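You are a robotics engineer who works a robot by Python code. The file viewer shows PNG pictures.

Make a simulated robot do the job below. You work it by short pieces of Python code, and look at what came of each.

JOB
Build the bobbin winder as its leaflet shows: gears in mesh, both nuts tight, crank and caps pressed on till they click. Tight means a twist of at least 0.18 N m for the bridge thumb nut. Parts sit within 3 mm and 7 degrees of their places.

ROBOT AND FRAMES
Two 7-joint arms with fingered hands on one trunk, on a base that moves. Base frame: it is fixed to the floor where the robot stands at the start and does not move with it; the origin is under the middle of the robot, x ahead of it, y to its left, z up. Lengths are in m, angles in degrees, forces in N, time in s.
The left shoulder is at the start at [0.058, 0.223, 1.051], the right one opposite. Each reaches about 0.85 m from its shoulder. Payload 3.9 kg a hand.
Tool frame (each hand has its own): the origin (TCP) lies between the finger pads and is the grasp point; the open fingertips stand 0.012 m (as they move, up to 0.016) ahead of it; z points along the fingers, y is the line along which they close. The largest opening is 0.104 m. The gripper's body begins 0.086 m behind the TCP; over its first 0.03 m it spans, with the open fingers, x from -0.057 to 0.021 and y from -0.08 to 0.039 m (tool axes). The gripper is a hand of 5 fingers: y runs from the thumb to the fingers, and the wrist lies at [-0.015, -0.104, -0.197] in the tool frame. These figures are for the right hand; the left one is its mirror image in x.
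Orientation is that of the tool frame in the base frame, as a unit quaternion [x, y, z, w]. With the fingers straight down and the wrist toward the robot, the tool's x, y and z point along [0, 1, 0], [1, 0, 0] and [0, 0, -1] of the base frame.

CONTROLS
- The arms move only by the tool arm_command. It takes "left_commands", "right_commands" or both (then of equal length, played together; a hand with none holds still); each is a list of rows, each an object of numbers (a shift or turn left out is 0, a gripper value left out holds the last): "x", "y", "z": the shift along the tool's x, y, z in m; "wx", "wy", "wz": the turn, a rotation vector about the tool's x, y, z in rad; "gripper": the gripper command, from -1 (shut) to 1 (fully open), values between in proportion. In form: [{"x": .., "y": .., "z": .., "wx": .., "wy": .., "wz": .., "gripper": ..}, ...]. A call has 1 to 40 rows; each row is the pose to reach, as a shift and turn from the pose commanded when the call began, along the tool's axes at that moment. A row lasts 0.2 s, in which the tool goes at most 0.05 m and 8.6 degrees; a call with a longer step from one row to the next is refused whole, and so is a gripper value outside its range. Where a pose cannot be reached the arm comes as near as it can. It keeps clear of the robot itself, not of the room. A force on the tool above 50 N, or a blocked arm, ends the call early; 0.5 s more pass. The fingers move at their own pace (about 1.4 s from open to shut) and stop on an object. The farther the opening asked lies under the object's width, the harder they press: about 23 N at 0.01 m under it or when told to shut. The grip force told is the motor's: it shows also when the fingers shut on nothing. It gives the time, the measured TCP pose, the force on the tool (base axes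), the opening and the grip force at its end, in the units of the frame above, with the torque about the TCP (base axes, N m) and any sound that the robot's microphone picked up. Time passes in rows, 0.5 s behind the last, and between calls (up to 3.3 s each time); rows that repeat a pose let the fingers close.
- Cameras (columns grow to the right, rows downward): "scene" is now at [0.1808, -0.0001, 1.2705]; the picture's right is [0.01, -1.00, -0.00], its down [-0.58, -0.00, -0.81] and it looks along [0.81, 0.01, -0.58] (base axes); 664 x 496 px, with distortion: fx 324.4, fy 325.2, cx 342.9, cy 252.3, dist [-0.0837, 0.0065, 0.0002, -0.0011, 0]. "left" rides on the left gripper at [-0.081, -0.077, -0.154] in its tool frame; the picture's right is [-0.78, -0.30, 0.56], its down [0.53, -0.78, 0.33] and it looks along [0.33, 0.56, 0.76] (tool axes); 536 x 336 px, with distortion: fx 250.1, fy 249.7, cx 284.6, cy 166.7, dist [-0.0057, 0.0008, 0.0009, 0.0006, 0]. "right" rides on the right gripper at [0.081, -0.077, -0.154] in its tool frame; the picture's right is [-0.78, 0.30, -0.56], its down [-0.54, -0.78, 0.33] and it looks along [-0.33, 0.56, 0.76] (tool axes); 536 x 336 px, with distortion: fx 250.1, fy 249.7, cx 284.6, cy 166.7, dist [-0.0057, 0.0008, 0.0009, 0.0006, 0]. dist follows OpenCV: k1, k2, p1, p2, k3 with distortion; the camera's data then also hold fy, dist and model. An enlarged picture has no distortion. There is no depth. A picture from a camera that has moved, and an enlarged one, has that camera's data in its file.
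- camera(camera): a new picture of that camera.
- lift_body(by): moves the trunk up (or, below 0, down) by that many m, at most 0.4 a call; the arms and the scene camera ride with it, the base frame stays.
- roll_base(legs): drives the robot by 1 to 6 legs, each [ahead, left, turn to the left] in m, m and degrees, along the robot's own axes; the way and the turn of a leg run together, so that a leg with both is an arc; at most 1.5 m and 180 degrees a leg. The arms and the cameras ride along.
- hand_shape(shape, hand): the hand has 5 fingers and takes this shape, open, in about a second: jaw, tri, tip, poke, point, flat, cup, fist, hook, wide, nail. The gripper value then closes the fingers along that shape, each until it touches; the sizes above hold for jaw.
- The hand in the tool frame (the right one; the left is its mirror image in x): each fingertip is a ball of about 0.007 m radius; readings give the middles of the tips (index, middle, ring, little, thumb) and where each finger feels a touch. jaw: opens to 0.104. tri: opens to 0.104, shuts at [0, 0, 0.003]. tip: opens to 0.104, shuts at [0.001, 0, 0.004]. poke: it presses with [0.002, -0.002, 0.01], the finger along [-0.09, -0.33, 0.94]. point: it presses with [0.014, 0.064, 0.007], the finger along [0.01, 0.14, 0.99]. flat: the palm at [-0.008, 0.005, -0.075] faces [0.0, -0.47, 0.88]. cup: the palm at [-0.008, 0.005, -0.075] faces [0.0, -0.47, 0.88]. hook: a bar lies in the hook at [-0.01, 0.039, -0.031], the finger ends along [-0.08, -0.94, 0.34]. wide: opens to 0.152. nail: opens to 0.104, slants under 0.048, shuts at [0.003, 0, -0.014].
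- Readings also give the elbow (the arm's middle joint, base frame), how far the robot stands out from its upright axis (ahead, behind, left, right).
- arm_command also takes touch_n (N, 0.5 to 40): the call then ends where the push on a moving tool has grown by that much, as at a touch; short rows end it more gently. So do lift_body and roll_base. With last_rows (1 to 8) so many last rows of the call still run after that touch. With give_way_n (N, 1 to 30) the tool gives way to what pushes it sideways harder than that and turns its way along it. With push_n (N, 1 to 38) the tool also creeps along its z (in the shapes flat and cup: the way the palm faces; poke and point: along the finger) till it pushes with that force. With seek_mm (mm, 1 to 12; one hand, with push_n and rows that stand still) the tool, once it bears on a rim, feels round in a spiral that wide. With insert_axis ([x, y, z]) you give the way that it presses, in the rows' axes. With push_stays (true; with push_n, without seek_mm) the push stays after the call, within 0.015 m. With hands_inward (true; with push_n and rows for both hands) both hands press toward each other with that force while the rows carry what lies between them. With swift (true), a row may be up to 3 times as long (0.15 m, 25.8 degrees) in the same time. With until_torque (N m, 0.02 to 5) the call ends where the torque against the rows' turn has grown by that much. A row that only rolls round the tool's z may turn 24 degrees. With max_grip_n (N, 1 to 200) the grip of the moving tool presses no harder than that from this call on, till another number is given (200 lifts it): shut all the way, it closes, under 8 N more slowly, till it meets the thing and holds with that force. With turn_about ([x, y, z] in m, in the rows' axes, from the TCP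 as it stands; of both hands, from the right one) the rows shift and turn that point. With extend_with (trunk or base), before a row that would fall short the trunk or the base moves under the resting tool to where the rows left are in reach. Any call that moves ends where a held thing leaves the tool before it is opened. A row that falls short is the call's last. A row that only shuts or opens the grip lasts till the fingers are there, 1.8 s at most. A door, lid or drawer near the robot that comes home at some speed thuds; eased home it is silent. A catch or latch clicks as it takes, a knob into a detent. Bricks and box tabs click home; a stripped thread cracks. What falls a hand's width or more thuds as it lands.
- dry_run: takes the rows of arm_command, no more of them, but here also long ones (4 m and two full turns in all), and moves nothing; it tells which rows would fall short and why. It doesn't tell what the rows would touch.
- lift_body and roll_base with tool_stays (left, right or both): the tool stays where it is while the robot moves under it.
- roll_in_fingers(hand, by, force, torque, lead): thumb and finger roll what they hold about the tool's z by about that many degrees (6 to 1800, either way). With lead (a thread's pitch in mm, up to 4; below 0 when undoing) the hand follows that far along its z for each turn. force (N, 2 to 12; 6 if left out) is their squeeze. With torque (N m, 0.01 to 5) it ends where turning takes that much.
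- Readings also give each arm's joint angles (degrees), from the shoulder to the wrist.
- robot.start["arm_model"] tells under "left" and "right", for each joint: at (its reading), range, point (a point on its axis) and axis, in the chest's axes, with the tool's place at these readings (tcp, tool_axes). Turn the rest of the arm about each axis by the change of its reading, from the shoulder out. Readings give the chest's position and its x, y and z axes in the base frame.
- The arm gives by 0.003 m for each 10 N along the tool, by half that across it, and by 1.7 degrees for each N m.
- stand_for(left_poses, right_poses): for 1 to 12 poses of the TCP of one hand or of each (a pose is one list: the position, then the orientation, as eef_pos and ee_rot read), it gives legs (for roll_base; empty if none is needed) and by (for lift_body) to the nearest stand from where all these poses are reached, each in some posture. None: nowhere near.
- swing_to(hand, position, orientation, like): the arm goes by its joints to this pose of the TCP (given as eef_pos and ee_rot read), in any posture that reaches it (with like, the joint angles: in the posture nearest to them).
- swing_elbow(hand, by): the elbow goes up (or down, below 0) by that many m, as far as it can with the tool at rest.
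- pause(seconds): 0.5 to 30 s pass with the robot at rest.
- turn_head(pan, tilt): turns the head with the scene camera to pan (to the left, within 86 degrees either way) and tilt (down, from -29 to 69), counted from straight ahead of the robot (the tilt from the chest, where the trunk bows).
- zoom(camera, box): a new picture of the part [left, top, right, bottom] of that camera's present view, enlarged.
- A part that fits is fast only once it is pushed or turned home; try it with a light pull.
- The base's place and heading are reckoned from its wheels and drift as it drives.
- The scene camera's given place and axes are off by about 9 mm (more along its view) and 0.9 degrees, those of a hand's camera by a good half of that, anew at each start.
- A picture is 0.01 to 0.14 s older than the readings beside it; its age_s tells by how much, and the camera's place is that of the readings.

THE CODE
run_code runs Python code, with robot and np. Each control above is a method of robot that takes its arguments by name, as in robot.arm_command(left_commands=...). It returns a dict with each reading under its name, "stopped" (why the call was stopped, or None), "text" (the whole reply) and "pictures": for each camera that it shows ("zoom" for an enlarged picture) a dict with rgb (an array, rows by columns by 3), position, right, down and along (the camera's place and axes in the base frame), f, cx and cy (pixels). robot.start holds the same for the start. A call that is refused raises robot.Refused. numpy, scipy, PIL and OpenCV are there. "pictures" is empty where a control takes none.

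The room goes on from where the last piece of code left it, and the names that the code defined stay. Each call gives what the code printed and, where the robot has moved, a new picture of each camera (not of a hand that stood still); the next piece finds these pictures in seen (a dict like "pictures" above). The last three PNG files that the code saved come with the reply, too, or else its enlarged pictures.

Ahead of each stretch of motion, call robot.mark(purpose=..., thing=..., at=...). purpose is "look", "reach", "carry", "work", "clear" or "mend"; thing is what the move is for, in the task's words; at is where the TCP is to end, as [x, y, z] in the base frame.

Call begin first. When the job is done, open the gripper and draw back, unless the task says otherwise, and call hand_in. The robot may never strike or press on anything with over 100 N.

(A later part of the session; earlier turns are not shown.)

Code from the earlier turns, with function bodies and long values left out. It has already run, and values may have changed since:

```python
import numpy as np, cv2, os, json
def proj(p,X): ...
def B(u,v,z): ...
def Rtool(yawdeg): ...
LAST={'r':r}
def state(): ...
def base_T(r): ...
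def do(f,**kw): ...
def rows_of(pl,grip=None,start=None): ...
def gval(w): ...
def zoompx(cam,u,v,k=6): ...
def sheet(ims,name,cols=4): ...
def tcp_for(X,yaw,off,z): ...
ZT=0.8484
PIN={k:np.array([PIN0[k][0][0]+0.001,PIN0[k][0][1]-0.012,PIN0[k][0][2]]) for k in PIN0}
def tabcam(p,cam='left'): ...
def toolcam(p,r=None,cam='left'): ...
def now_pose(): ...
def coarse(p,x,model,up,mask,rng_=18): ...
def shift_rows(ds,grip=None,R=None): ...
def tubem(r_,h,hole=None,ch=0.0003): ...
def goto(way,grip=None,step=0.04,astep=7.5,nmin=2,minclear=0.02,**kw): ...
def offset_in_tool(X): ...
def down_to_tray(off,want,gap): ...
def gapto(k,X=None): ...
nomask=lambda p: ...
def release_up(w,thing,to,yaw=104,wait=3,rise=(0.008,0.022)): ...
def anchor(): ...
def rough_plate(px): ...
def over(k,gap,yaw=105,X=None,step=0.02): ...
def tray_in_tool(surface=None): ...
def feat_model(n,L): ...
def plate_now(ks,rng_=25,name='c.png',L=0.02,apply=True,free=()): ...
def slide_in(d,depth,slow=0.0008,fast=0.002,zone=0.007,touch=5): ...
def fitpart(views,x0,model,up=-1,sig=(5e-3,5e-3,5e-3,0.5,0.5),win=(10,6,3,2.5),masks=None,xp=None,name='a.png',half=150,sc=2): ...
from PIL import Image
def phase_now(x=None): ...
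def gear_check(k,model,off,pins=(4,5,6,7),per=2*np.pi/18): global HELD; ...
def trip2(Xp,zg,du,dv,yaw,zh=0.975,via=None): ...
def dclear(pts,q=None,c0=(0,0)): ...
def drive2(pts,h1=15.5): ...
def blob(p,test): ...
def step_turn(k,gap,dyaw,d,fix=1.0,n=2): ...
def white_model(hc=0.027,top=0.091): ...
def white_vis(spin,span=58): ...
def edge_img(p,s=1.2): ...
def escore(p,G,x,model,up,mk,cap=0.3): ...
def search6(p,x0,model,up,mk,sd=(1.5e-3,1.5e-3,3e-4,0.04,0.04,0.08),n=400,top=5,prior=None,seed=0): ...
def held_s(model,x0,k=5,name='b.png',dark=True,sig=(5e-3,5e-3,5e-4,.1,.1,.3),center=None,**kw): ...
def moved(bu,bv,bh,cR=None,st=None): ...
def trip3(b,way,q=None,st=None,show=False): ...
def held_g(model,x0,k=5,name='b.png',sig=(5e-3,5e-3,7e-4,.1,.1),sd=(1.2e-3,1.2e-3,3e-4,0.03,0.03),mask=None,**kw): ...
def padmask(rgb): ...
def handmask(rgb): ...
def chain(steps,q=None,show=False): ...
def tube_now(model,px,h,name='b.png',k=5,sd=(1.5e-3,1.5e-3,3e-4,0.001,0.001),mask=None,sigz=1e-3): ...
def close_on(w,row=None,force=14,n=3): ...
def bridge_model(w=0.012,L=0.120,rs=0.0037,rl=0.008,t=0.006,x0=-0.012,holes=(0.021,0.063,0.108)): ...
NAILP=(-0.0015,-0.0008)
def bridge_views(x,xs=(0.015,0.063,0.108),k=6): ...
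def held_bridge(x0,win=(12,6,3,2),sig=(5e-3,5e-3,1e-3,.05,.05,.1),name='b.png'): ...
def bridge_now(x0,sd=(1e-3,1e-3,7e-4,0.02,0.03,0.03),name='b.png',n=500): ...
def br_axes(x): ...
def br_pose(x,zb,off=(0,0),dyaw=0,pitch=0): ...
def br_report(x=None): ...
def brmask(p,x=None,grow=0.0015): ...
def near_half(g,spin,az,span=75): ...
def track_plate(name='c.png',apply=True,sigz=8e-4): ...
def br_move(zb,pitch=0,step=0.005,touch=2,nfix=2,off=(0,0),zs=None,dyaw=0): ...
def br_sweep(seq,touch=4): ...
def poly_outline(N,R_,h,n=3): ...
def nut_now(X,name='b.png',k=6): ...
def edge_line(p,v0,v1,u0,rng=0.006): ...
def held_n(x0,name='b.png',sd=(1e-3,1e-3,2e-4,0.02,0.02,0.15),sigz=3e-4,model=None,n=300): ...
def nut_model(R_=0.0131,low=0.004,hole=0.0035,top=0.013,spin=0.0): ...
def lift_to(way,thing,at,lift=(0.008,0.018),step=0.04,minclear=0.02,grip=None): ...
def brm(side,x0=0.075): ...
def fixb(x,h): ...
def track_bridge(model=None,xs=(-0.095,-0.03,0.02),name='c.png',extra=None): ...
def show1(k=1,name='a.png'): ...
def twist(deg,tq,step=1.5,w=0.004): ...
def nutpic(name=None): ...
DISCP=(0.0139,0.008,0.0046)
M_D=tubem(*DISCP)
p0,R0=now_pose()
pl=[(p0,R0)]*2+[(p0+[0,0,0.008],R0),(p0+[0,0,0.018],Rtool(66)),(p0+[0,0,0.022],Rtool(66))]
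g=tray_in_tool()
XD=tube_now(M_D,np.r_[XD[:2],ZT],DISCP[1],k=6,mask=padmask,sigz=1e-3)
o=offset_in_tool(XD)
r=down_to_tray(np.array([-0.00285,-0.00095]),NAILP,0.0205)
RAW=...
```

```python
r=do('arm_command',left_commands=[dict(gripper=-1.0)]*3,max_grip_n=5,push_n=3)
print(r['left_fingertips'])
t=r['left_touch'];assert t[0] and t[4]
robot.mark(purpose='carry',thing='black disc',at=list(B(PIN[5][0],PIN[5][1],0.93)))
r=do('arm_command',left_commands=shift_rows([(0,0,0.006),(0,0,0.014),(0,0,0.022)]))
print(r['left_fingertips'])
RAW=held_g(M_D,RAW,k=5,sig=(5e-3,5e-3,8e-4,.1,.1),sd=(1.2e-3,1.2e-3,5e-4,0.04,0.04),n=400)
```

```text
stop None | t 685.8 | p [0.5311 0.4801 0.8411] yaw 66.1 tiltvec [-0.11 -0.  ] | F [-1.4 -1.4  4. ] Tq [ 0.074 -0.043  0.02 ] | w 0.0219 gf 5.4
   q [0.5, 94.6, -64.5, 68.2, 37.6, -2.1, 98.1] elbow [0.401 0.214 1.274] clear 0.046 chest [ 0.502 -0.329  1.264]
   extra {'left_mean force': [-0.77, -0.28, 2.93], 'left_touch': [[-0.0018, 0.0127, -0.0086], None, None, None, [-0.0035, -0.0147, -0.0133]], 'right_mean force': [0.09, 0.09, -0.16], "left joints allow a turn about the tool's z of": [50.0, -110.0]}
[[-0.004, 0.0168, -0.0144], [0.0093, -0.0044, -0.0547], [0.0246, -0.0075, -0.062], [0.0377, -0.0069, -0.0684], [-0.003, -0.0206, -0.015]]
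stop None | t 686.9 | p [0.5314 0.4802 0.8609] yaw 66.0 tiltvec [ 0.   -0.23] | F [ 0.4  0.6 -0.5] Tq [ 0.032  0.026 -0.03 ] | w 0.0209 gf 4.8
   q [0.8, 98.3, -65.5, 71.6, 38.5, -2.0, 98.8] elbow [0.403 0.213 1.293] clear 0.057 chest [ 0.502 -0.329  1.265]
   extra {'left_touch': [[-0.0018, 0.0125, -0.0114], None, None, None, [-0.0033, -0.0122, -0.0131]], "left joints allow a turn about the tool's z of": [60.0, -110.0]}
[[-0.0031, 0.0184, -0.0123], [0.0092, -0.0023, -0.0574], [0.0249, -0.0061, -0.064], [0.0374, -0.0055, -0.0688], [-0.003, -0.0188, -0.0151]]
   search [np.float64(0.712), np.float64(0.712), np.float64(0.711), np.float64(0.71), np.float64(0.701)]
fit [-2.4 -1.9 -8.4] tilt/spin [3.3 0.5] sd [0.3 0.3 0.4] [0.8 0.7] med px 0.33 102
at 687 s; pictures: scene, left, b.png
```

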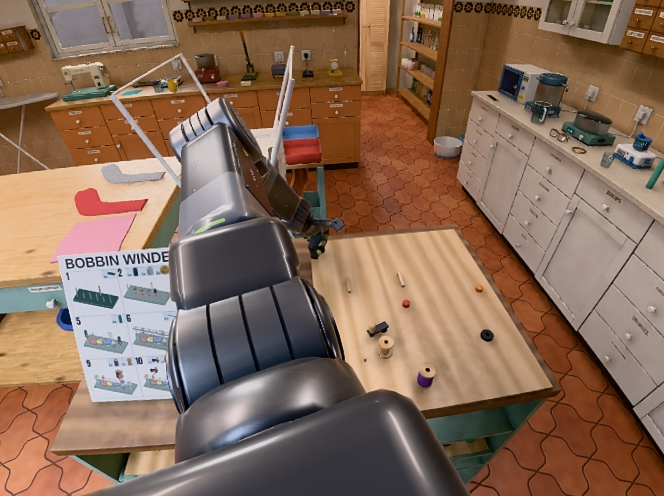

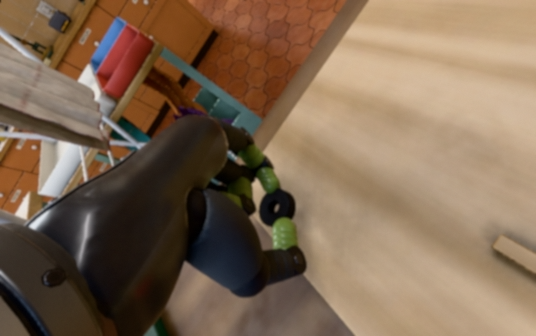

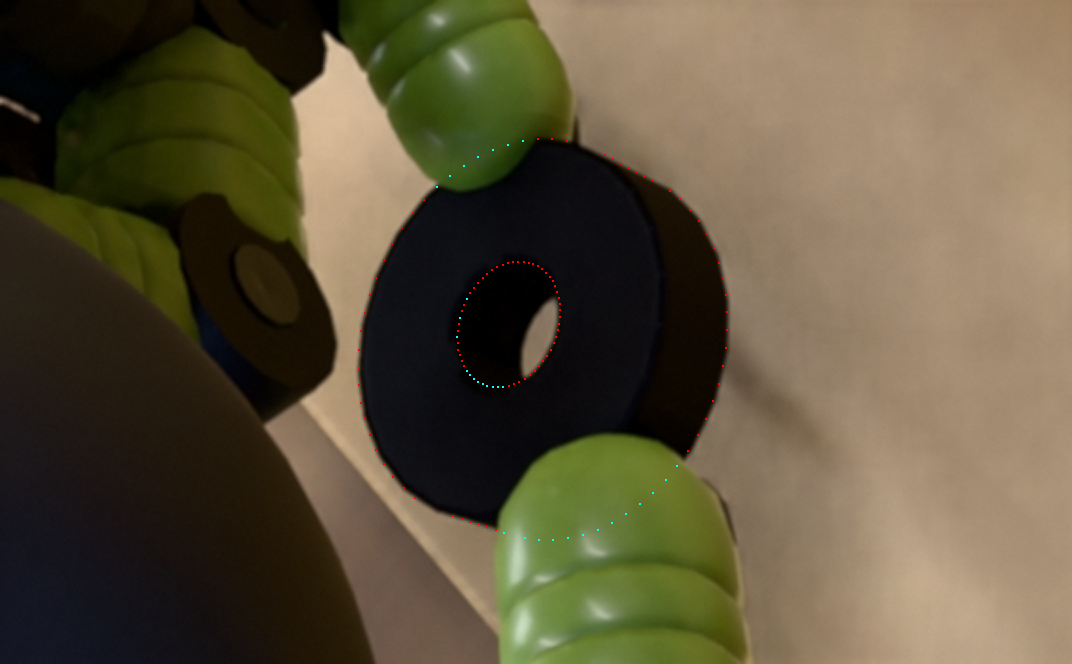

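```python
HELD=fixb(RAW,0.008);print(HELD)
bu,bv,_=base_T(state())
chain([('a',[(np.array([bu-0.07,bv+0.795,0.992]),88)]),('b',(0.378,-0.321,15.5)),('a',[(np.r_[PIN[5][:2],0.968],92)]),('a',[(np.r_[PIN[5][:2],0.92],92)])])
r=goto([(np.array([bu-0.07,bv+0.795,0.992]),88)],step=0.03)
print(r['left_touch'])
r=drive2([(0.378,-0.321)])
pc=robot.camera(camera='left')['pictures']['left']
Image.fromarray(pc['rgb']).resize((1072,672),Image.LANCZOS).save('a.png')
v=tabcam(pc)
for k in PIN: print(k, proj(v,PIN[k]).round(1))
```

```text
[-0.0021 -0.0018 -0.0084  0.0582  0.0094]
  arm rows 6 q [ -6. 122. -72.  88.  56.  -3. 112.] elbow [0.43 0.18 1.42] clear 0.063 margin 25 dq 5.3
  drive [ 0.378 -0.321 15.5  ] tcp [0.307 0.474 0.992] 88 clear 0.109
  arm rows 2 q [ -5. 119. -71.  86.  56.  -8. 113.] elbow [0.26 0.19 1.4 ] clear 0.098 margin 28 dq 2.4
  arm rows 2 q [  2. 110. -73.  83.  49. -13. 115.] elbow [0.24 0.2  1.36] clear 0.074 margin 37 dq 4.2
   plan: rows 7 q [ -6. 122. -72.  88.  56.  -3. 112.] clear 0.062 max dq 4.4
stop None | t 688.7 | p [0.4626 0.4775 0.994 ] yaw 87.9 tiltvec [0.22 0.04] | F [0.  0.2 0.6] Tq [ 0.007 -0.041 -0.02 ] | w 0.0217 gf 5.0
   q [-6.5, 122.7, -72.1, 87.5, 57.7, -2.3, 110.9] elbow [0.428 0.179 1.427] clear 0.113 chest [ 0.501 -0.329  1.265]
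   extra {'left_touch': [[-0.0006, 0.0115, -0.0117], None, None, None, [-0.0033, -0.0135, -0.0149]], "left joints allow a turn about the tool's z of": [90.0, -10.0]}
[[-0.0006, 0.0115, -0.0117], None, None, None, [-0.0033, -0.0135, -0.0149]]
stop None | t 690.7 | p [0.3016 0.4725 0.993 ] yaw 88.4 tiltvec [0.34 0.07] | F [ 0.5 -0.1 -0.5] Tq [-0.032 -0.026 -0.03 ] | w 0.0217 gf 5.0
   q [-6.6, 122.7, -72.1, 87.5, 57.7, -2.3, 111.0] elbow [0.27  0.174 1.424] clear 0.11 chest [ 0.348 -0.331  1.264]
   extra {'left_touch': [[0.0006, 0.0119, -0.0113], None, None, None, [-0.0025, -0.0141, -0.0135]]}
   base [ 0.3784 -0.3263 15.7985] min clear 0.111
1 [[211.4 309.6]]
2 [[253.3 288.3]]
3 [[270.2 269.1]]
4 [[298.2 247.7]]
5 [[334.9 226.8]]
6 [[360.3 194.8]]
7 [[271.6 202.9]]
at 691 s; pictures: scene, right, left, a.png
```

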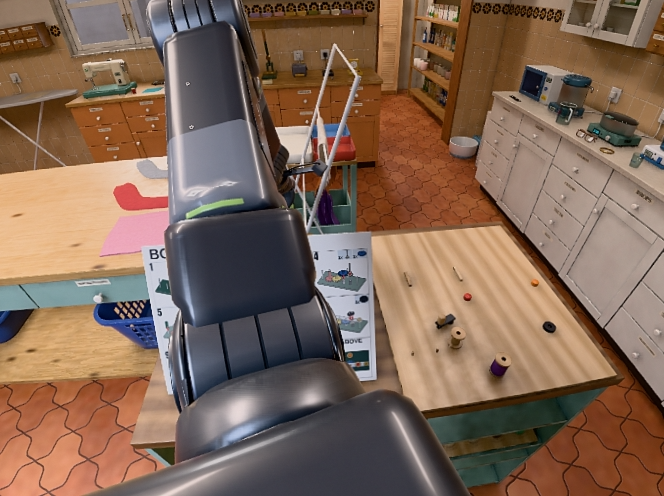

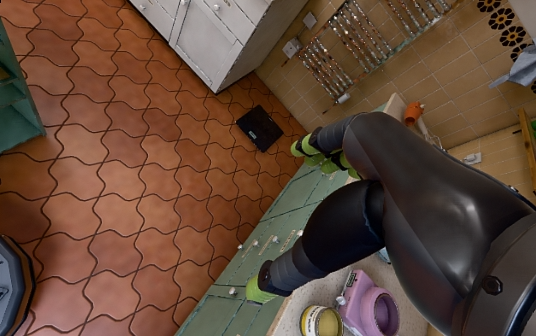

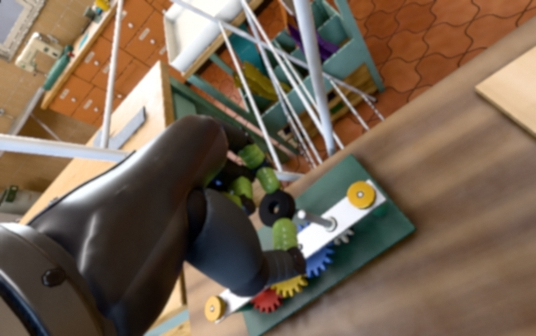

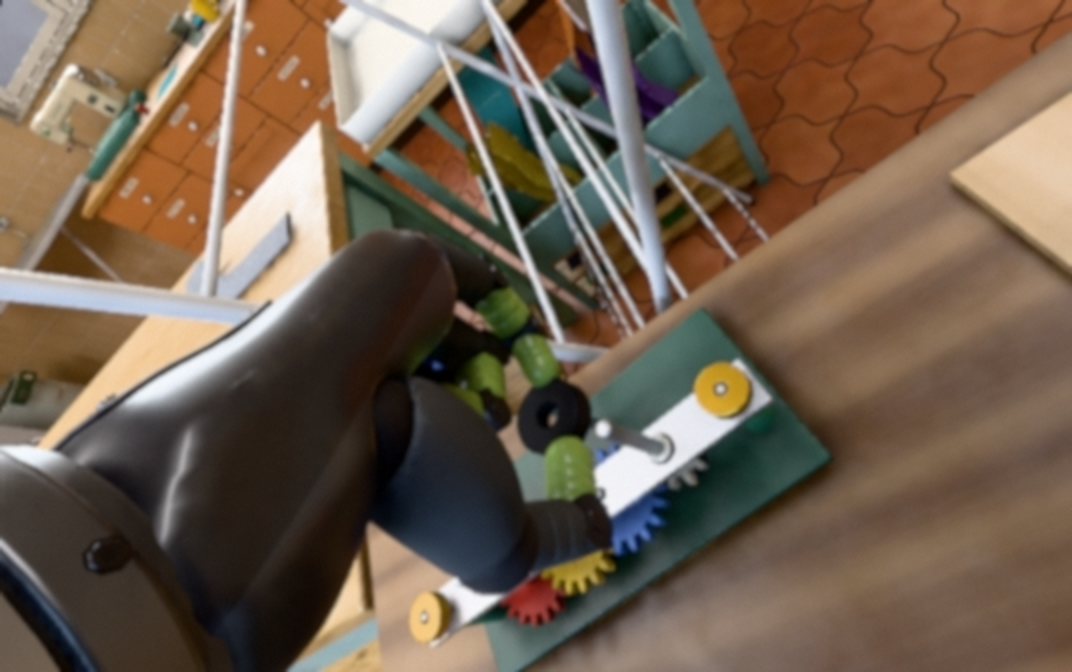

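```python
rough_plate({6:(360,194.5),1:(212,309)})
x=plate_now([1,6],L=0.0005,rng_=15)
anchor()
def tip_now(X,k=7,L=0.012,name='a.png',rng_=40,sigz=1e-5):
    v=tabcam(robot.camera(camera='left')['pictures']['left']);p=tabcam(zoompx('left',*proj(v,X)[0]));mk=nomask(p);m=feat_model(k,L)
    x0=coarse(p,np.r_[X,0,0],m,1,mk,rng_)
    xx=fitpart([p],x0,m,up=1,sig=(5e-3,5e-3,sigz,1e-4,1e-4),win=(4,2.5),masks=[mk],half=110,sc=2,name=name);LAST['tipp']=p
    return xx[:3]
SP=tip_now(np.r_[PIN[5][:2],0.967]);print(SP,SP[:2]-PIN[5][:2])
RAW=held_g(M_D,RAW,k=5,sig=(5e-3,5e-3,6e-4,.1,.1),sd=(1.0e-3,1.0e-3,3e-4,0.02,0.02));HELD=fixb(RAW,0.008)
d=gapto(5,SP)
```

```text
   rough [0.24   0.4689] 7.222712959883664
   plate [0.2404 0.469  0.9099] row 7.13 tilt [-0.  0.] moved [ 0.4  0.1 -0. ] resid [-0.   0.  -0.  -0.  -0.  -0.2 -0.   0. ] 
   reframed: base [ 0.3728 -0.3274 15.4725] tcp [0.3005 0.4718 0.993 ]
fit [301.8 475.7 967. ] tilt/spin [-0. -0.] sd [0.1 0.1 0. ] [0. 0.] med px 0.4 79
[0.3018 0.4757 0.967 ] [ 0.0001 -0.0004]
   search [np.float64(0.733), np.float64(0.733), np.float64(0.733), np.float64(0.732), np.float64(0.726)]
fit [-2.3 -2.2 -8.6] tilt/spin [2.  0.3] sd [0.3 0.3 0.4] [0.8 0.7] med px 0.29 105
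   pin - part (mm) [ -1.11   4.31 -35.18] lean [1.7 1.6]
at 691 s; pictures: c.png, a.png, b.png
```

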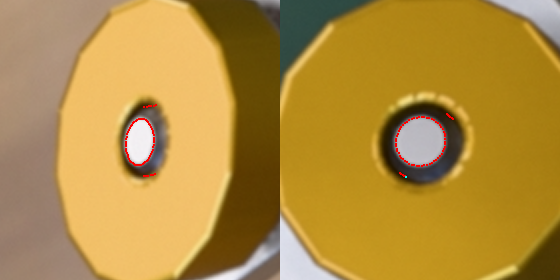

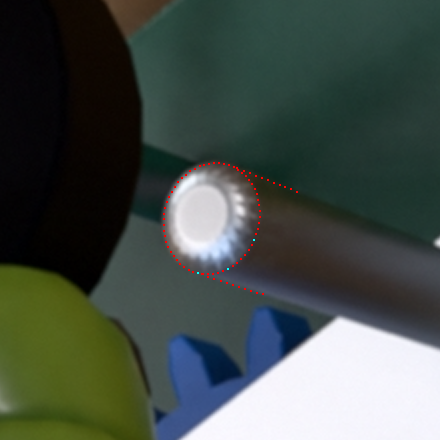

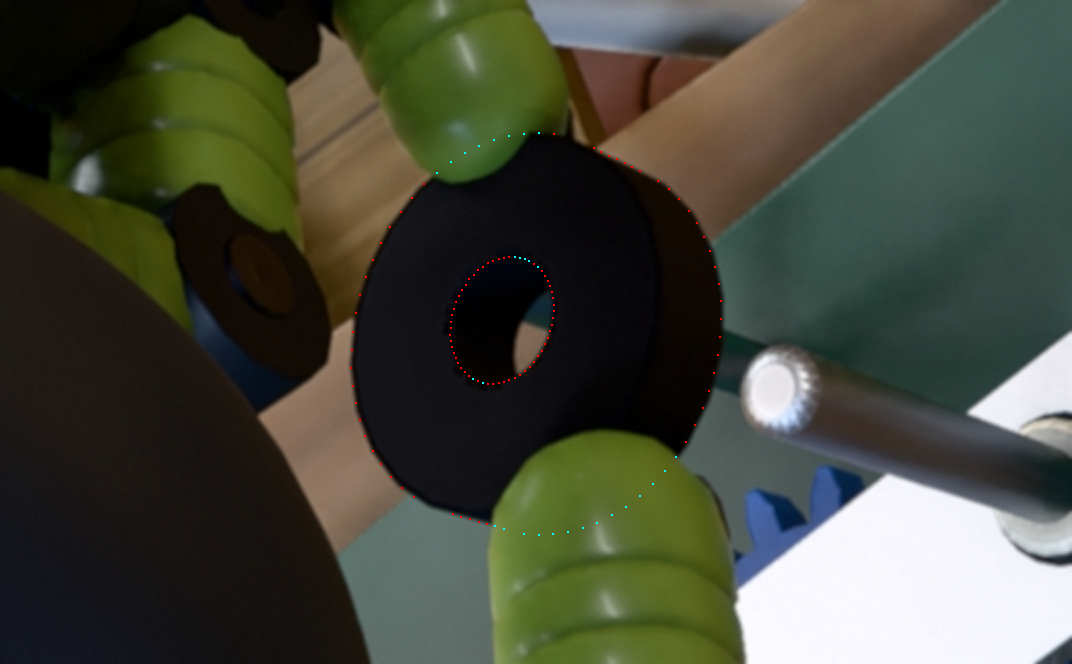

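```python
SPL=SP-PIN[5]
robot.mark(purpose='carry',thing='black disc',at=list(B(SP[0],SP[1],0.935)))
r=over(5,0.005,yaw=90,X=SP,step=0.012)
pc=robot.camera(camera='left')['pictures']['left'];v=tabcam(pc)
for k in (1,3,4,6,7): print(k, proj(v,PIN[k]).round(1))
RAW=held_g(M_D,RAW,k=5,sig=(5e-3,5e-3,6e-4,.1,.1),sd=(1.0e-3,1.0e-3,3e-4,0.02,0.02));HELD=fixb(RAW,0.008)
d=gapto(5,PIN[5]+SPL)
```

```text
plan: rows 5 q [  8. 116. -77.  86.  50. -10. 112.] clear 0.09 max dq 4.1
stop None | t 692.2 | p [0.3014 0.4778 0.9608] yaw 90.1 tiltvec [1.67 1.53] | F [-0.4  0.4  0.4] Tq [-0.014 -0.017  0.03 ] | w 0.0217 gf 4.9
   q [8.1, 116.0, -76.9, 86.1, 50.7, -10.7, 111.1] elbow [0.228 0.182 1.389] clear 0.089 chest [ 0.343 -0.334  1.265]
   extra {'left_touch': [[0.0004, 0.0116, -0.0113], None, None, None, [-0.0036, -0.0134, -0.0138]], "left joints allow a turn about the tool's z of": [90.0, -90.0]}
1 [[185.1 312.8]]
3 [[250.6 271.6]]
4 [[281.9 249.5]]
6 [[351.8 193.3]]
7 [[256.7 199.4]]
   search [np.float64(0.751), np.float64(0.742), np.float64(0.74), np.float64(0.74), np.float64(0.739)]
fit [-2.3 -2.3 -8.8] tilt/spin [2.1 0.3] sd [0.3 0.3 0.4] [0.8 0.7] med px 0.36 103
   pin - part (mm) [-1.19  0.37 -5.27] lean [0.3 0.1]
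at 692 s; pictures: scene, left, b.png
```

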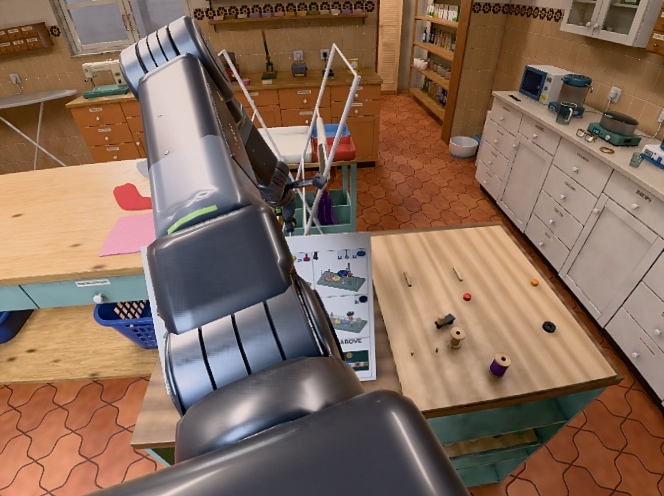

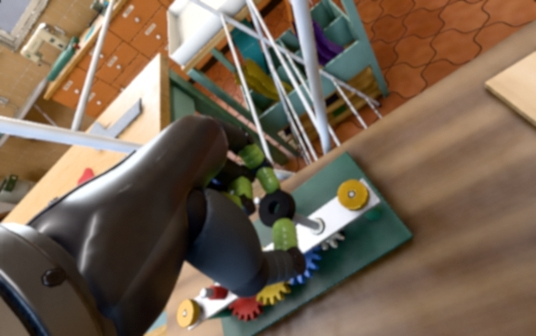

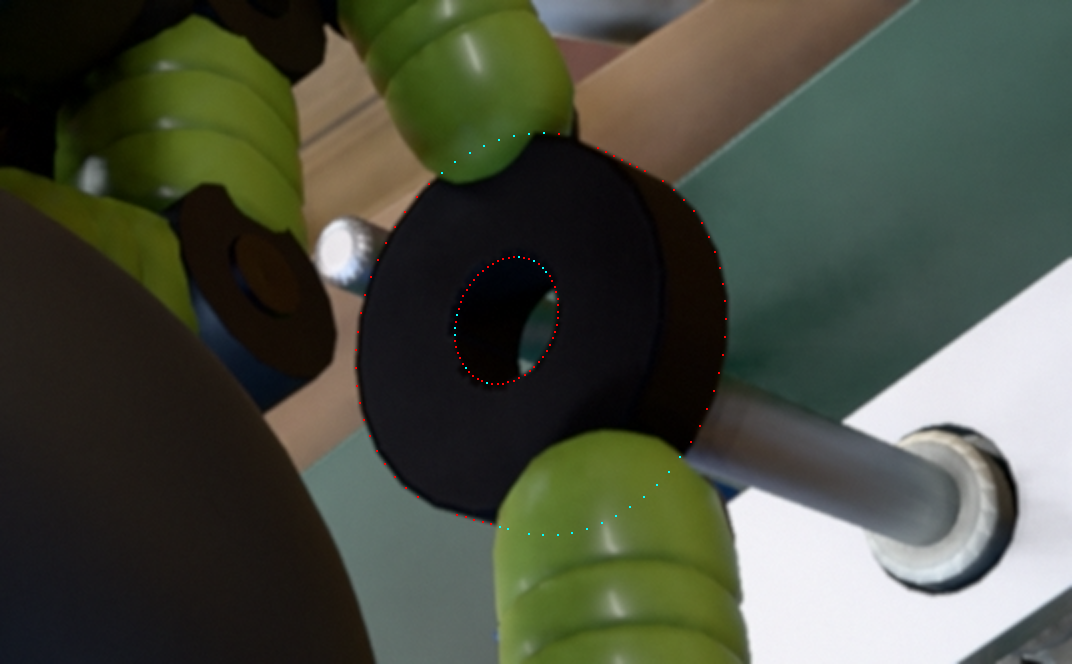

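```python
x=plate_now([1,6,7],L=0.0005,rng_=15)
d=gapto(5,PIN[5]+SPL)
r=step_turn(5,0.0018,0,d)
x=plate_now([1,6,7],L=0.0005,rng_=15)
RAW=held_g(M_D,RAW,k=5,sig=(5e-3,5e-3,6e-4,.1,.1),sd=(5e-4,5e-4,2e-4,0.01,0.01));HELD=fixb(RAW,0.008)
d=gapto(5,PIN[5]+SPL)
```

```text
plate [0.2389 0.4683 0.9108] row 6.71 tilt [ 0.19 -0.04] moved [-0.3 -0.4  0.9] resid [-0.4 -0.2 -0.3 -0.4  1.5  1.1  1.1 -0.2  1.1 -0.2] 
   pin - part (mm) [-1.51 -0.08 -4.27] lean [0.3 0.1]
stop None | t 693.0 | p [0.3012 0.4749 0.959 ] yaw 90.1 tiltvec [2.36 1.56] | F [-0.   1.  -0.2] Tq [ 0.021 -0.023 -0.02 ] | w 0.0217 gf 5.2
   q [9.7, 115.7, -78.1, 86.1, 49.8, -10.6, 111.6] elbow [0.223 0.183 1.389] clear 0.087 chest [ 0.343 -0.334  1.265]
   extra {'left_touch': [[0.0003, 0.012, -0.0112], None, None, None, [-0.0035, -0.014, -0.0141]], "left joints allow a turn about the tool's z of": [90.0, -110.0]}
   plate [0.2382 0.4677 0.9095] row 6.75 tilt [ 0.05 -0.09] moved [-0.6 -0.6 -1.3] resid [-0.4 -0.3  0.2 -0.5  0.   1.4 -0.5  0.1  0.3 -0.5] 
   search [np.float64(0.741), np.float64(0.74), np.float64(0.736), np.float64(0.736), np.float64(0.736)]
fit [-2.4 -2.3 -8.9] tilt/spin [2.1 0.2] sd [0.3 0.3 0.4] [0.8 0.7] med px 0.29 104
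   pin - part (mm) [-0.53  0.7  -2.31] lean [-0.5  0.2]
at 693 s; pictures: scene, c.png, b.png
```

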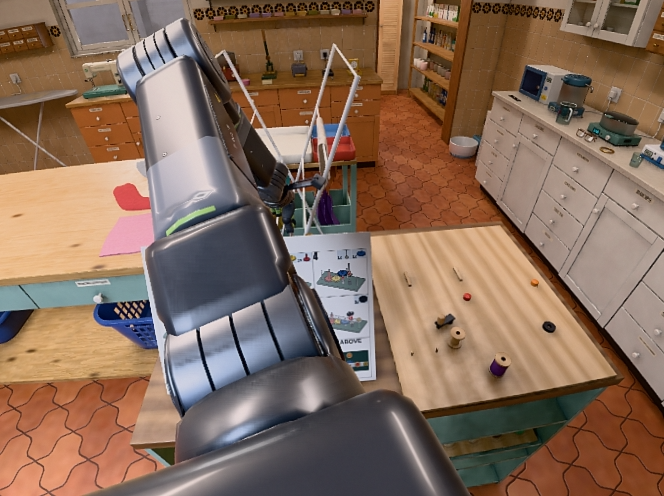

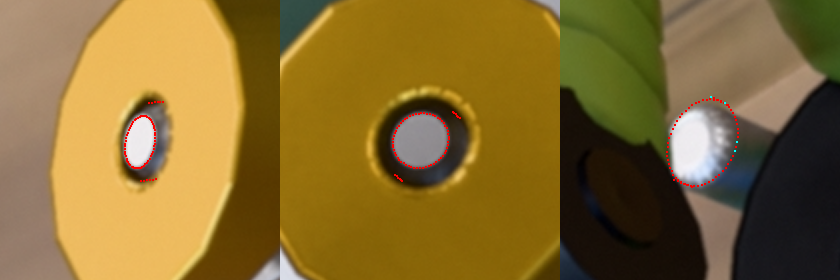

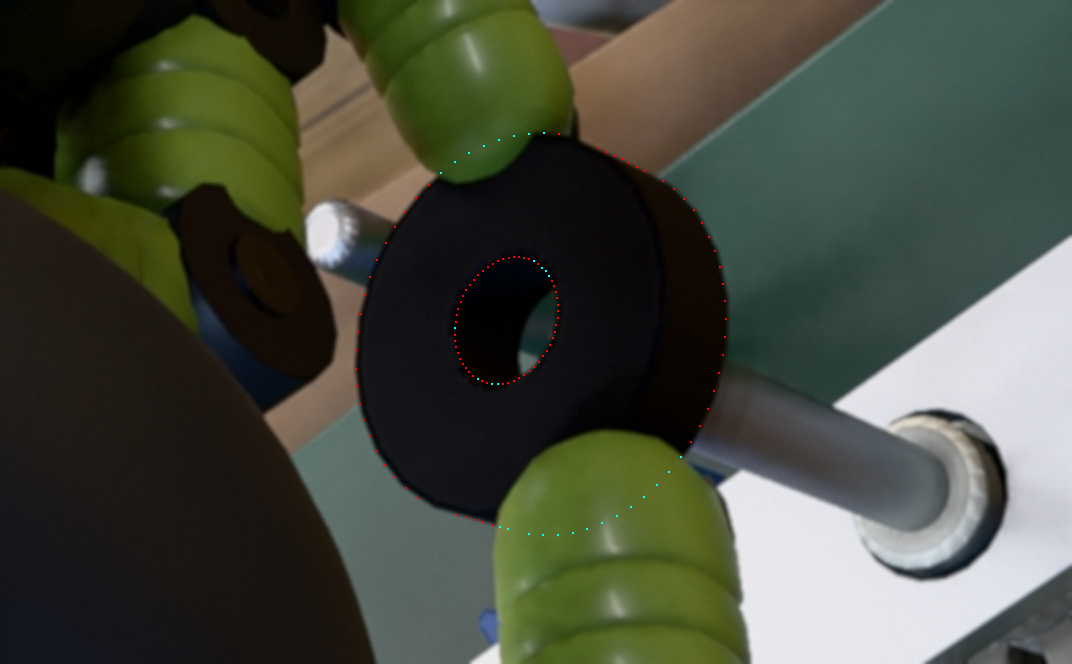

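```python
z0=now_pose()[0][2]
r=slide_in(d,0.022,zone=0.004,fast=0.003,touch=2.0)
print('sank',(z0-now_pose()[0][2])*1e3, r['left_fingertips'])
v=toolcam(robot.camera(camera='left')['pictures']['left']);p=zoompx('left',*proj(v,np.array([0,0,-0.025]))[0],4)
sheet([np.clip(p['rgb']*1.5,0,255).astype(np.uint8)],'a.png',1)
Image.open('a.png').resize((1072,672),Image.LANCZOS).save('a.png')
```

```text
stop None | t 695.8 | p [0.2988 0.4766 0.9363] yaw 90.1 tiltvec [2.22 1.65] | F [ 0.2  0.6 -0.2] Tq [0.018 0.008 0.03 ] | w 0.0217 gf 4.6
   q [14.8, 111.9, -81.5, 84.0, 45.6, -12.2, 113.0] elbow [0.213 0.185 1.366] clear 0.076 chest [ 0.343 -0.334  1.265]
   extra {'left_touch': [[0.0, 0.0124, -0.0111], None, None, None, [-0.0036, -0.0143, -0.014]], "left joints allow a turn about the tool's z of": [90.0, -110.0]}
sank 24.90240135326016 [[-0.0033, 0.0176, -0.0136], [0.0092, -0.0023, -0.0574], [0.0244, -0.0055, -0.0639], [0.0374, -0.0055, -0.0688], [-0.0019, -0.0205, -0.0152]]
at 696 s; pictures: scene, left, a.png
```

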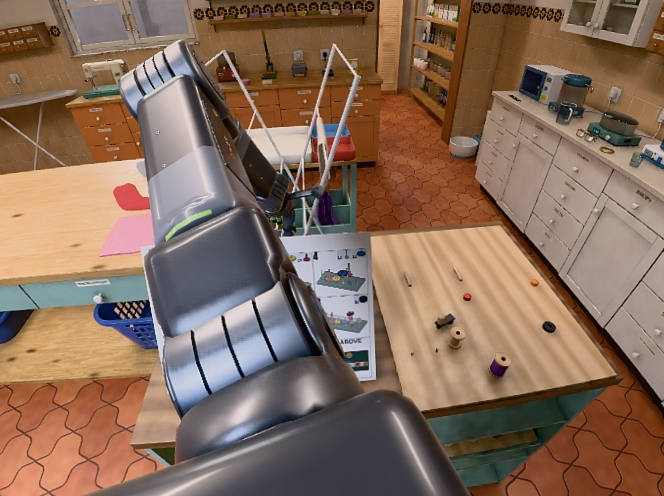

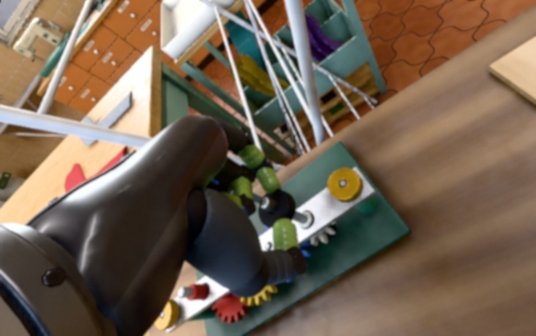

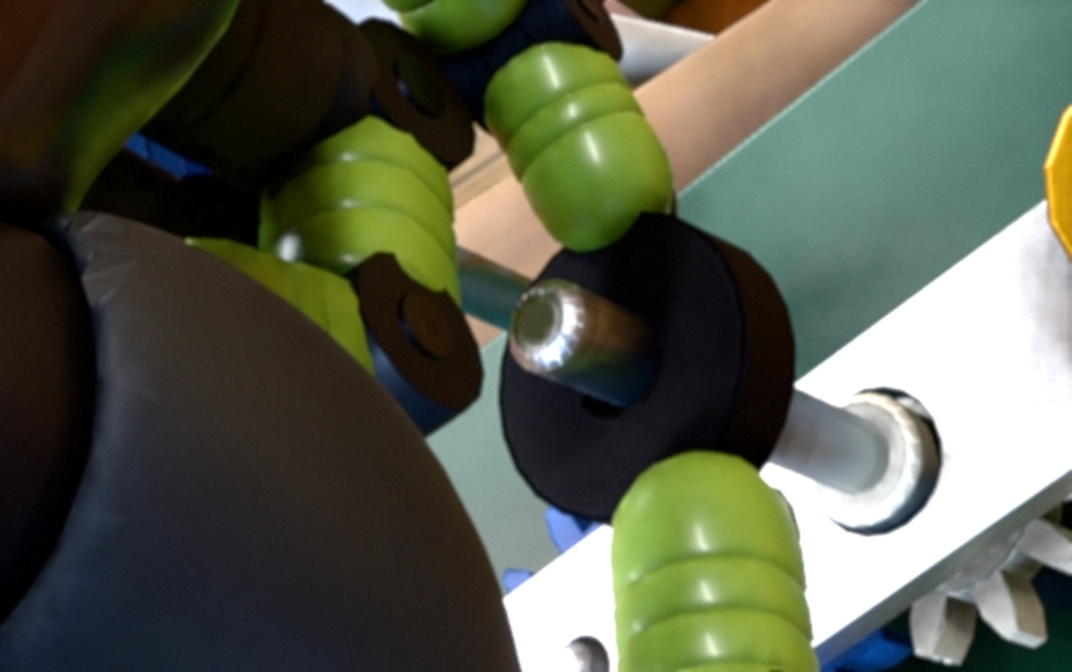

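```python
r=do('arm_command',left_commands=shift_rows([(0,0,-0.003),(0,0,-0.006)]),touch_n=2)
r=release_up(0.04,'black disc',np.array([0.303,0.474,0.99]),yaw=88,wait=3,rise=(0.008,0.022,0.036))
x=plate_now([1,6],L=0.0005,rng_=15,name=None)
X5=tube_now(tubem(0.0139,0.008),np.r_[PIN[5][:2],0.9095],0.008,k=6,mask=padmask,sigz=3e-3);print(X5,PIN[5])
```

```text
stop None | t 696.6 | p [0.2994 0.4774 0.9305] yaw 90.1 tiltvec [2.14 1.51] | F [-0.3 -0.1  0.2] Tq [ 0.011 -0.05  -0.02 ] | w 0.0217 gf 5.1
   q [15.7, 111.0, -82.1, 83.5, 44.7, -12.6, 113.4] elbow [0.217 0.187 1.362] clear 0.073 chest [ 0.343 -0.333  1.265]
   extra {'left_touch': [[-0.0002, 0.012, -0.0113], None, None, None, [-0.0029, -0.0143, -0.0146]], "left joints allow a turn about the tool's z of": [90.0, -110.0]}
   plan [ -7. 122. -71.  87.  60.  -3. 108.] 0.073 7.5
stop None | t 699.5 | p [0.3044 0.4715 0.9899] yaw 87.7 tiltvec [-0.02  0.11] | F [-0.1 -0.6 -0.3] Tq [-0.004  0.009 -0.01 ] | w 0.0402 gf 0.0
   q [-4.9, 121.7, -72.1, 87.2, 59.5, -3.7, 107.6] elbow [0.264 0.176 1.421] clear 0.107 chest [ 0.344 -0.334  1.265]
   extra {"left joints allow a turn about the tool's z of": [90.0, -110.0]}
   plate [0.2377 0.4691 0.9104] row 6.70 tilt [-0.01  0.05] moved [-0.5  1.4  0.9] resid [ 0.2 -0.  -0.1  0.1  0.7 -0.1 -0.   0.3] 
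   search [np.float64(0.918), np.float64(0.917)]
fit [300.4 477.  910.3] tilt/spin [0. 0.] sd [0.2 0.2 0.7] [0.1 0.1] med px 0.2 69
[0.3004 0.477  0.9103] [0.3003 0.4765 0.8944]
at 700 s; pictures: scene, left, b.png
```

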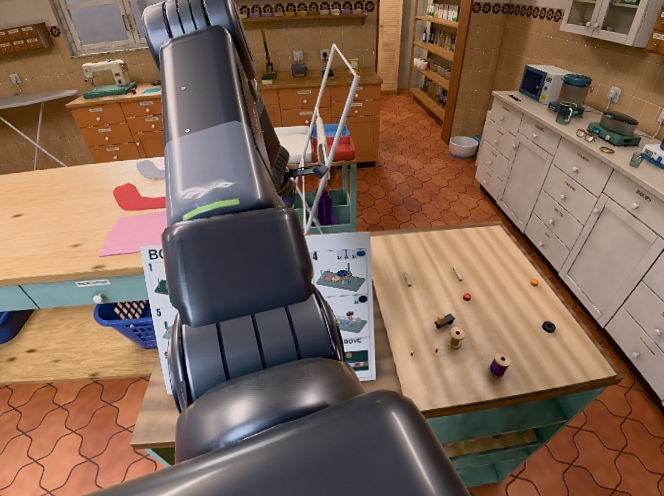

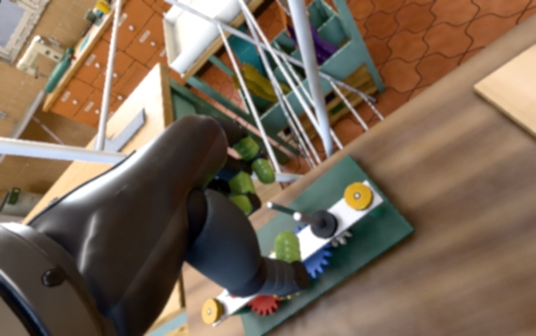

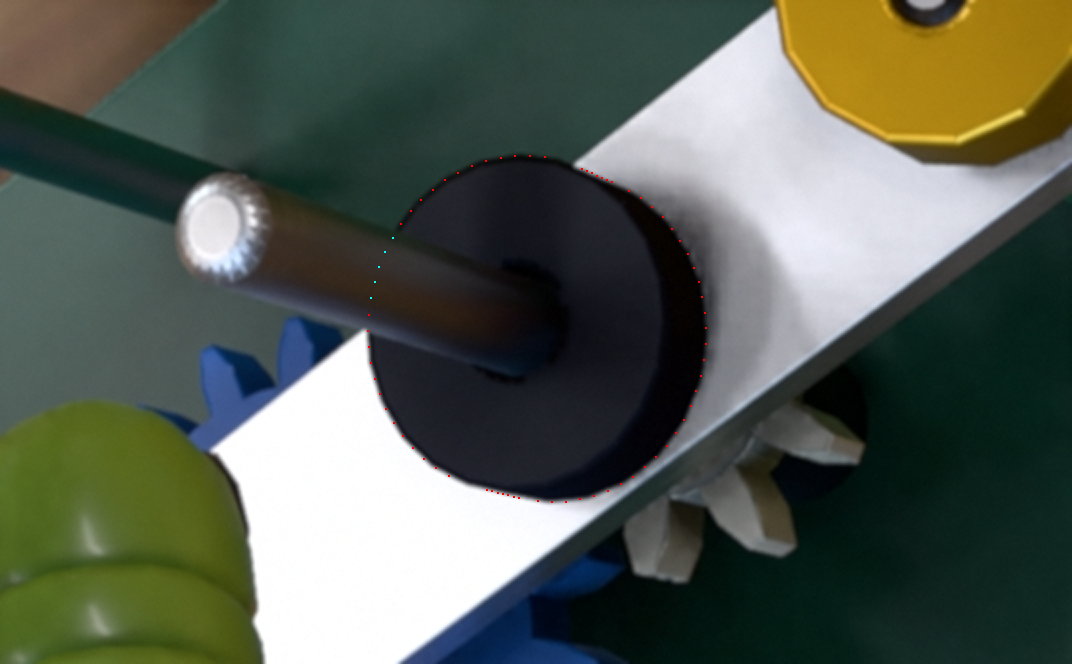

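```python
D2=np.array([0.884,0.149,ZT])
for bu,yaw in [(0.33,88),(0.30,75),(0.27,60),(0.35,100)]:
    print('---',bu,yaw)
    chain([('b',(0.62,-0.325,15.5)),('b',(0.80,-0.46,15.5)),
       ('a',[(np.r_[D2[:2],0.88],72)]),('a',[(np.r_[D2[:2],0.8415],72)]),('a',[(np.r_[D2[:2],0.89],72),(np.array([0.80+0.253-bu,-0.46+0.82,0.99]),yaw)]),
       ('b',(0.62,-0.32,15.5)),('b',(bu,-0.315,15.5)),('a',[(np.r_[PIN[7][:2],0.93],yaw)]),('a',[(np.r_[PIN[7][:2],0.88],yaw)])])
```

```text
--- 0.33 88
  drive [ 0.62  -0.325 15.5  ] tcp [0.549 0.477 0.99 ] 88 clear 0.107
  drive [ 0.8  -0.46 15.5 ] tcp [0.729 0.342 0.99 ] 88 clear 0.117
  arm rows 9 q [ 24. 102. -75. 118.  20. -48. 121.] elbow [0.65 0.07 1.31] clear 0.204 margin 26 dq 9.8
  arm rows 2 q [ 22.  96. -77. 113.  15. -48. 125.] elbow [0.66 0.07 1.28] clear 0.241 margin 31 dq 2.8
  arm rows 12 q [  3. 118. -74.  81.  99.  -8.  62.] elbow [0.67 0.05 1.4 ] clear 0.195 margin 29 dq 22.1
  drive [ 0.62 -0.32 15.5 ] tcp [0.543 0.5   0.99 ] 88 clear 0.129
  drive [ 0.33  -0.315 15.5  ] tcp [0.253 0.505 0.99 ] 88 clear 0.127
  arm rows 2 q [  3. 107. -72.  70.  99.  -9.  59.] elbow [0.19 0.21 1.34] clear 0.108 margin 40 dq 6.4
  arm rows 2 q [ -3.  99. -68.  64.  86.  -7.  71.] elbow [0.2  0.22 1.3 ] clear 0.082 margin 48 dq 7.0
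--- 0.3 75
  drive [ 0.62  -0.325 15.5  ] tcp [0.549 0.477 0.99 ] 88 clear 0.107
  drive [ 0.8  -0.46 15.5 ] tcp [0.729 0.342 0.99 ] 88 clear 0.117
  arm rows 9 q [ 24. 102. -75. 118.  20. -48. 121.] elbow [0.65 0.07 1.31] clear 0.204 margin 26 dq 9.8
  arm rows 2 q [ 22.  96. -77. 113.  15. -48. 125.] elbow [0.66 0.07 1.28] clear 0.241 margin 31 dq 2.8
  arm rows 12 q [-15. 120. -68.  80.  60.  10. 102.] elbow [0.71 0.05 1.41] clear 0.207 margin 27 dq 12.5
  drive [ 0.62 -0.32 15.5 ] tcp [0.573 0.5   0.99 ] 75 clear 0.14
  drive [ 0.3   -0.315 15.5  ] tcp [0.253 0.505 0.99 ] 75 clear 0.133
  arm rows 2 q [-26. 110. -58.  67.  57.  10. 104.] elbow [0.21 0.22 1.34] clear 0.116 margin 37 dq 7.3
  arm rows 2 q [-33. 102. -47.  62.  52.   7. 104.] elbow [0.2  0.23 1.3 ] clear 0.088 margin 33 dq 6.9
--- 0.27 60
  drive [ 0.62  -0.325 15.5  ] tcp [0.549 0.477 0.99 ] 88 clear 0.107
  drive [ 0.8  -0.46 15.5 ] tcp [0.729 0.342 0.99 ] 88 clear 0.117
  arm rows 9 q [ 24. 102. -75. 118.  20. -48. 121.] elbow [0.65 0.07 1.31] clear 0.204 margin 26 dq 9.8
  arm rows 2 q [ 22.  96. -77. 113.  15. -48. 125.] elbow [0.66 0.07 1.28] clear 0.241 margin 31 dq 2.8
  arm rows 11 q [-10. 117. -66.  75.  43.  16. 103.] elbow [0.7  0.06 1.39] clear 0.215 margin 30 dq 12.3
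  drive [ 0.62 -0.32 15.5 ] tcp [0.603 0.5   0.99 ] 60 clear 0.148
  drive [ 0.27  -0.315 15.5  ] tcp [0.253 0.505 0.99 ] 60 clear 0.131
  arm rows 2 q [-21. 106. -56.  62.  38.  17. 106.] elbow [0.17 0.22 1.33] clear 0.118 margin 41 dq 7.0
  arm rows 2 q [-30.  98. -42.  57.  29.  14. 109.] elbow [0.16 0.23 1.28] clear 0.087 margin 36 dq 8.6
--- 0.35 100
  drive [ 0.62  -0.325 15.5  ] tcp [0.549 0.477 0.99 ] 88 clear 0.107
  drive [ 0.8  -0.46 15.5 ] tcp [0.729 0.342 0.99 ] 88 clear 0.117
  arm rows 9 q [ 24. 102. -75. 118.  20. -48. 121.] elbow [0.65 0.07 1.31] clear 0.204 margin 26 dq 9.8
  arm rows 2 q [ 22.  96. -77. 113.  15. -48. 125.] elbow [0.66 0.07 1.28] clear 0.241 margin 31 dq 2.8
  arm rows 13 q [ 17. 117. -78.  82.  82. -22.  82.] elbow [0.63 0.04 1.39] clear 0.189 margin 30 dq 10.0
  drive [ 0.62 -0.32 15.5 ] tcp [0.523 0.5   0.99 ] 100 clear 0.124
  drive [ 0.35  -0.315 15.5  ] tcp [0.253 0.505 0.99 ] 100 clear 0.124
  arm rows 2 q [ 16. 106. -79.  70.  82. -20.  80.] elbow [0.2  0.21 1.33] clear 0.105 margin 41 dq 6.3
  arm rows 2 q [ 15.  99. -80.  65.  76. -17.  87.] elbow [0.21 0.22 1.29] clear 0.078 margin 48 dq 3.6
at 700 s; pictures: none, as the robot has not moved
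```

```python
robot.mark(purpose='reach',thing='second black disc',at=list(B(D2[0],D2[1],0.8415)))
r=drive2([(0.62,-0.325),(0.80,-0.455)])
r=goto([(np.array([D2[0]-0.01,D2[1]+0.012,0.93]),74),(np.r_[D2[:2],0.885],72)],grip=gval(0.039))
v=tabcam(robot.camera(camera='left')['pictures']['left']);print(proj(v,D2+[0,0,0.008]))
```

```text
stop None | t 703.1 | p [0.7246 0.3432 0.9896] yaw 87.7 tiltvec [-0.06  0.34] | F [-0.2  0.6  0.6] Tq [0.   0.   0.01] | w 0.0402 gf 0.0
   q [-5.0, 121.7, -72.0, 87.2, 59.5, -3.7, 107.7] elbow [0.681 0.045 1.418] clear 0.191 chest [ 0.762 -0.464  1.264]
   base [ 0.7905 -0.4544 15.3725] min clear 0.107
   plan: rows 10 q [ 15. 102. -66. 118.  22. -49. 122.] clear 0.205 max dq 9.3
stop None | t 705.5 | p [0.8826 0.148  0.8834] yaw 72.2 tiltvec [-0.02  0.34] | F [-0.3  0.6  0.2] Tq [-0.005 -0.013  0.   ] | w 0.0402 gf 0.0
   q [17.9, 102.2, -69.2, 118.9, 20.7, -49.7, 122.5] elbow [0.647 0.072 1.315] clear 0.253 chest [ 0.763 -0.461  1.264]
   extra {"left joints allow a turn about the tool's z of": [360.0, -100.0]}
[[300.7462 215.4771]]
at 706 s; pictures: scene, right, left
```

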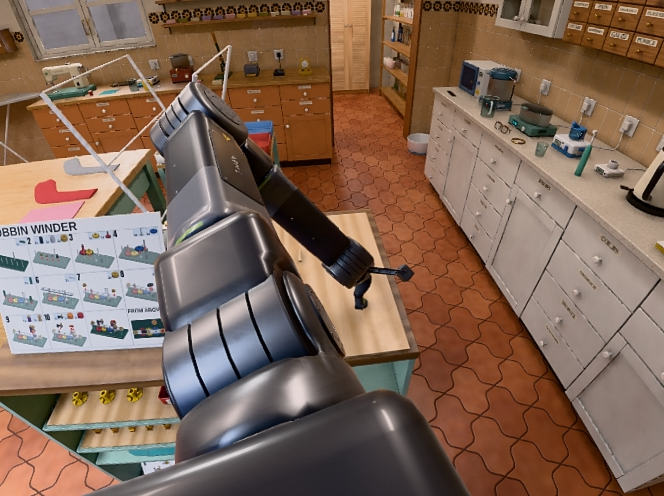

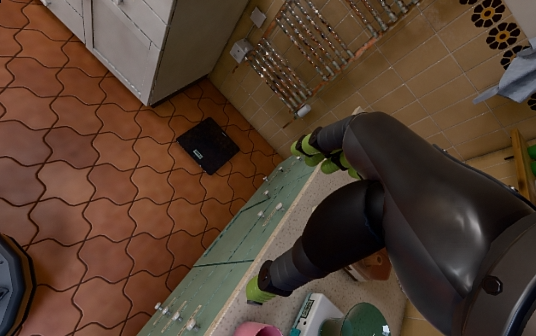

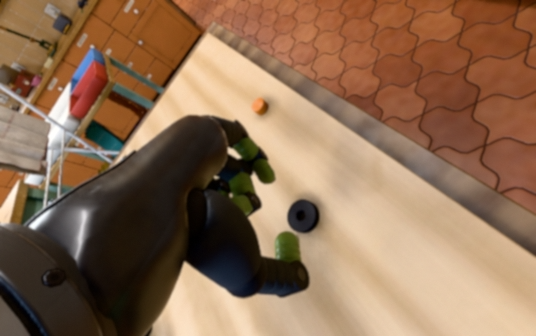

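```python
ZS=[];g=tray_in_tool()
XD=tube_now(M_D,(302,215),DISCP[1],k=6,mask=padmask,sigz=1e-3,name=None);o=offset_in_tool(XD);print(XD,o*1e3,g)
zt=(g+o[2]+0.001)/2;cam=np.array([-0.081,-0.077,-0.154]);oo=cam+(o-cam)*(zt-cam[2])/(o[2]-cam[2]);print(oo*1e3)
CAP_O=tabcam(zoompx('left',260,105,6))
r=down_to_tray(oo[:2],NAILP,zt+0.0072)
print(r['left_fingertips'])
RAW=held_g(M_D,np.array([-0.0015,-0.0008,-0.0075,0,0]),k=5,sig=(5e-3,5e-3,6e-4,.005,.005),sd=(1.2e-3,1.2e-3,3e-4,0.003,0.003))
```

```text
search [np.float64(0.946), np.float64(0.946)]
fit [884.5 148.4 850.1] tilt/spin [ 0. -0.] sd [0.1 0.2 0.4] [0.1 0.1] med px 0.23 132
[0.8845 0.1484 0.8501] [-0.9112  0.685  33.2255] 0.03494905482937227
[-0.3287  1.25   34.5873]
stop stopped in row 12 (left hand): the force on the tool changed by as much as was asked; the commanded pose now lies on the row's line, as far along as the tool got | t 708.7 | p [0.8832 0.1525 0.841 ] yaw 72.2 tiltvec [0.1  0.35] | F [0.1 0.1 1.1] Tq [-0.022  0.001  0.01 ] | w 0.0403 gf 0.0
   q [16.7, 95.9, -71.1, 112.9, 15.8, -49.2, 125.1] elbow [0.655 0.078 1.28 ] clear 0.235 chest [ 0.762 -0.462  1.264]
   extra {'left_touch': [[-0.0055, 0.0235, -0.0054], None, None, None, None], "left joints allow a turn about the tool's z of": [50.0, -110.0], 'stopped in row 12 (left hand)': "the force on the tool changed by as much as was asked; the commanded pose now lies on the row's line, as far along as the tool got"}
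[[-0.0009, 0.0275, -0.0138], [0.0099, -0.004, -0.0471], [0.0252, -0.0067, -0.0551], [0.0364, -0.0086, -0.0626], [-0.0006, -0.0275, -0.0143]]
   search [np.float64(0.8), np.float64(0.8), np.float64(0.8), np.float64(0.8), np.float64(0.8)]
fit [-1.8 -3.4 -8.2] tilt/spin [ 0.1 -0.1] sd [0.2 0.2 0.3] [0.3 0.3] med px 0.27 114
at 709 s; pictures: scene, left, b.png
```

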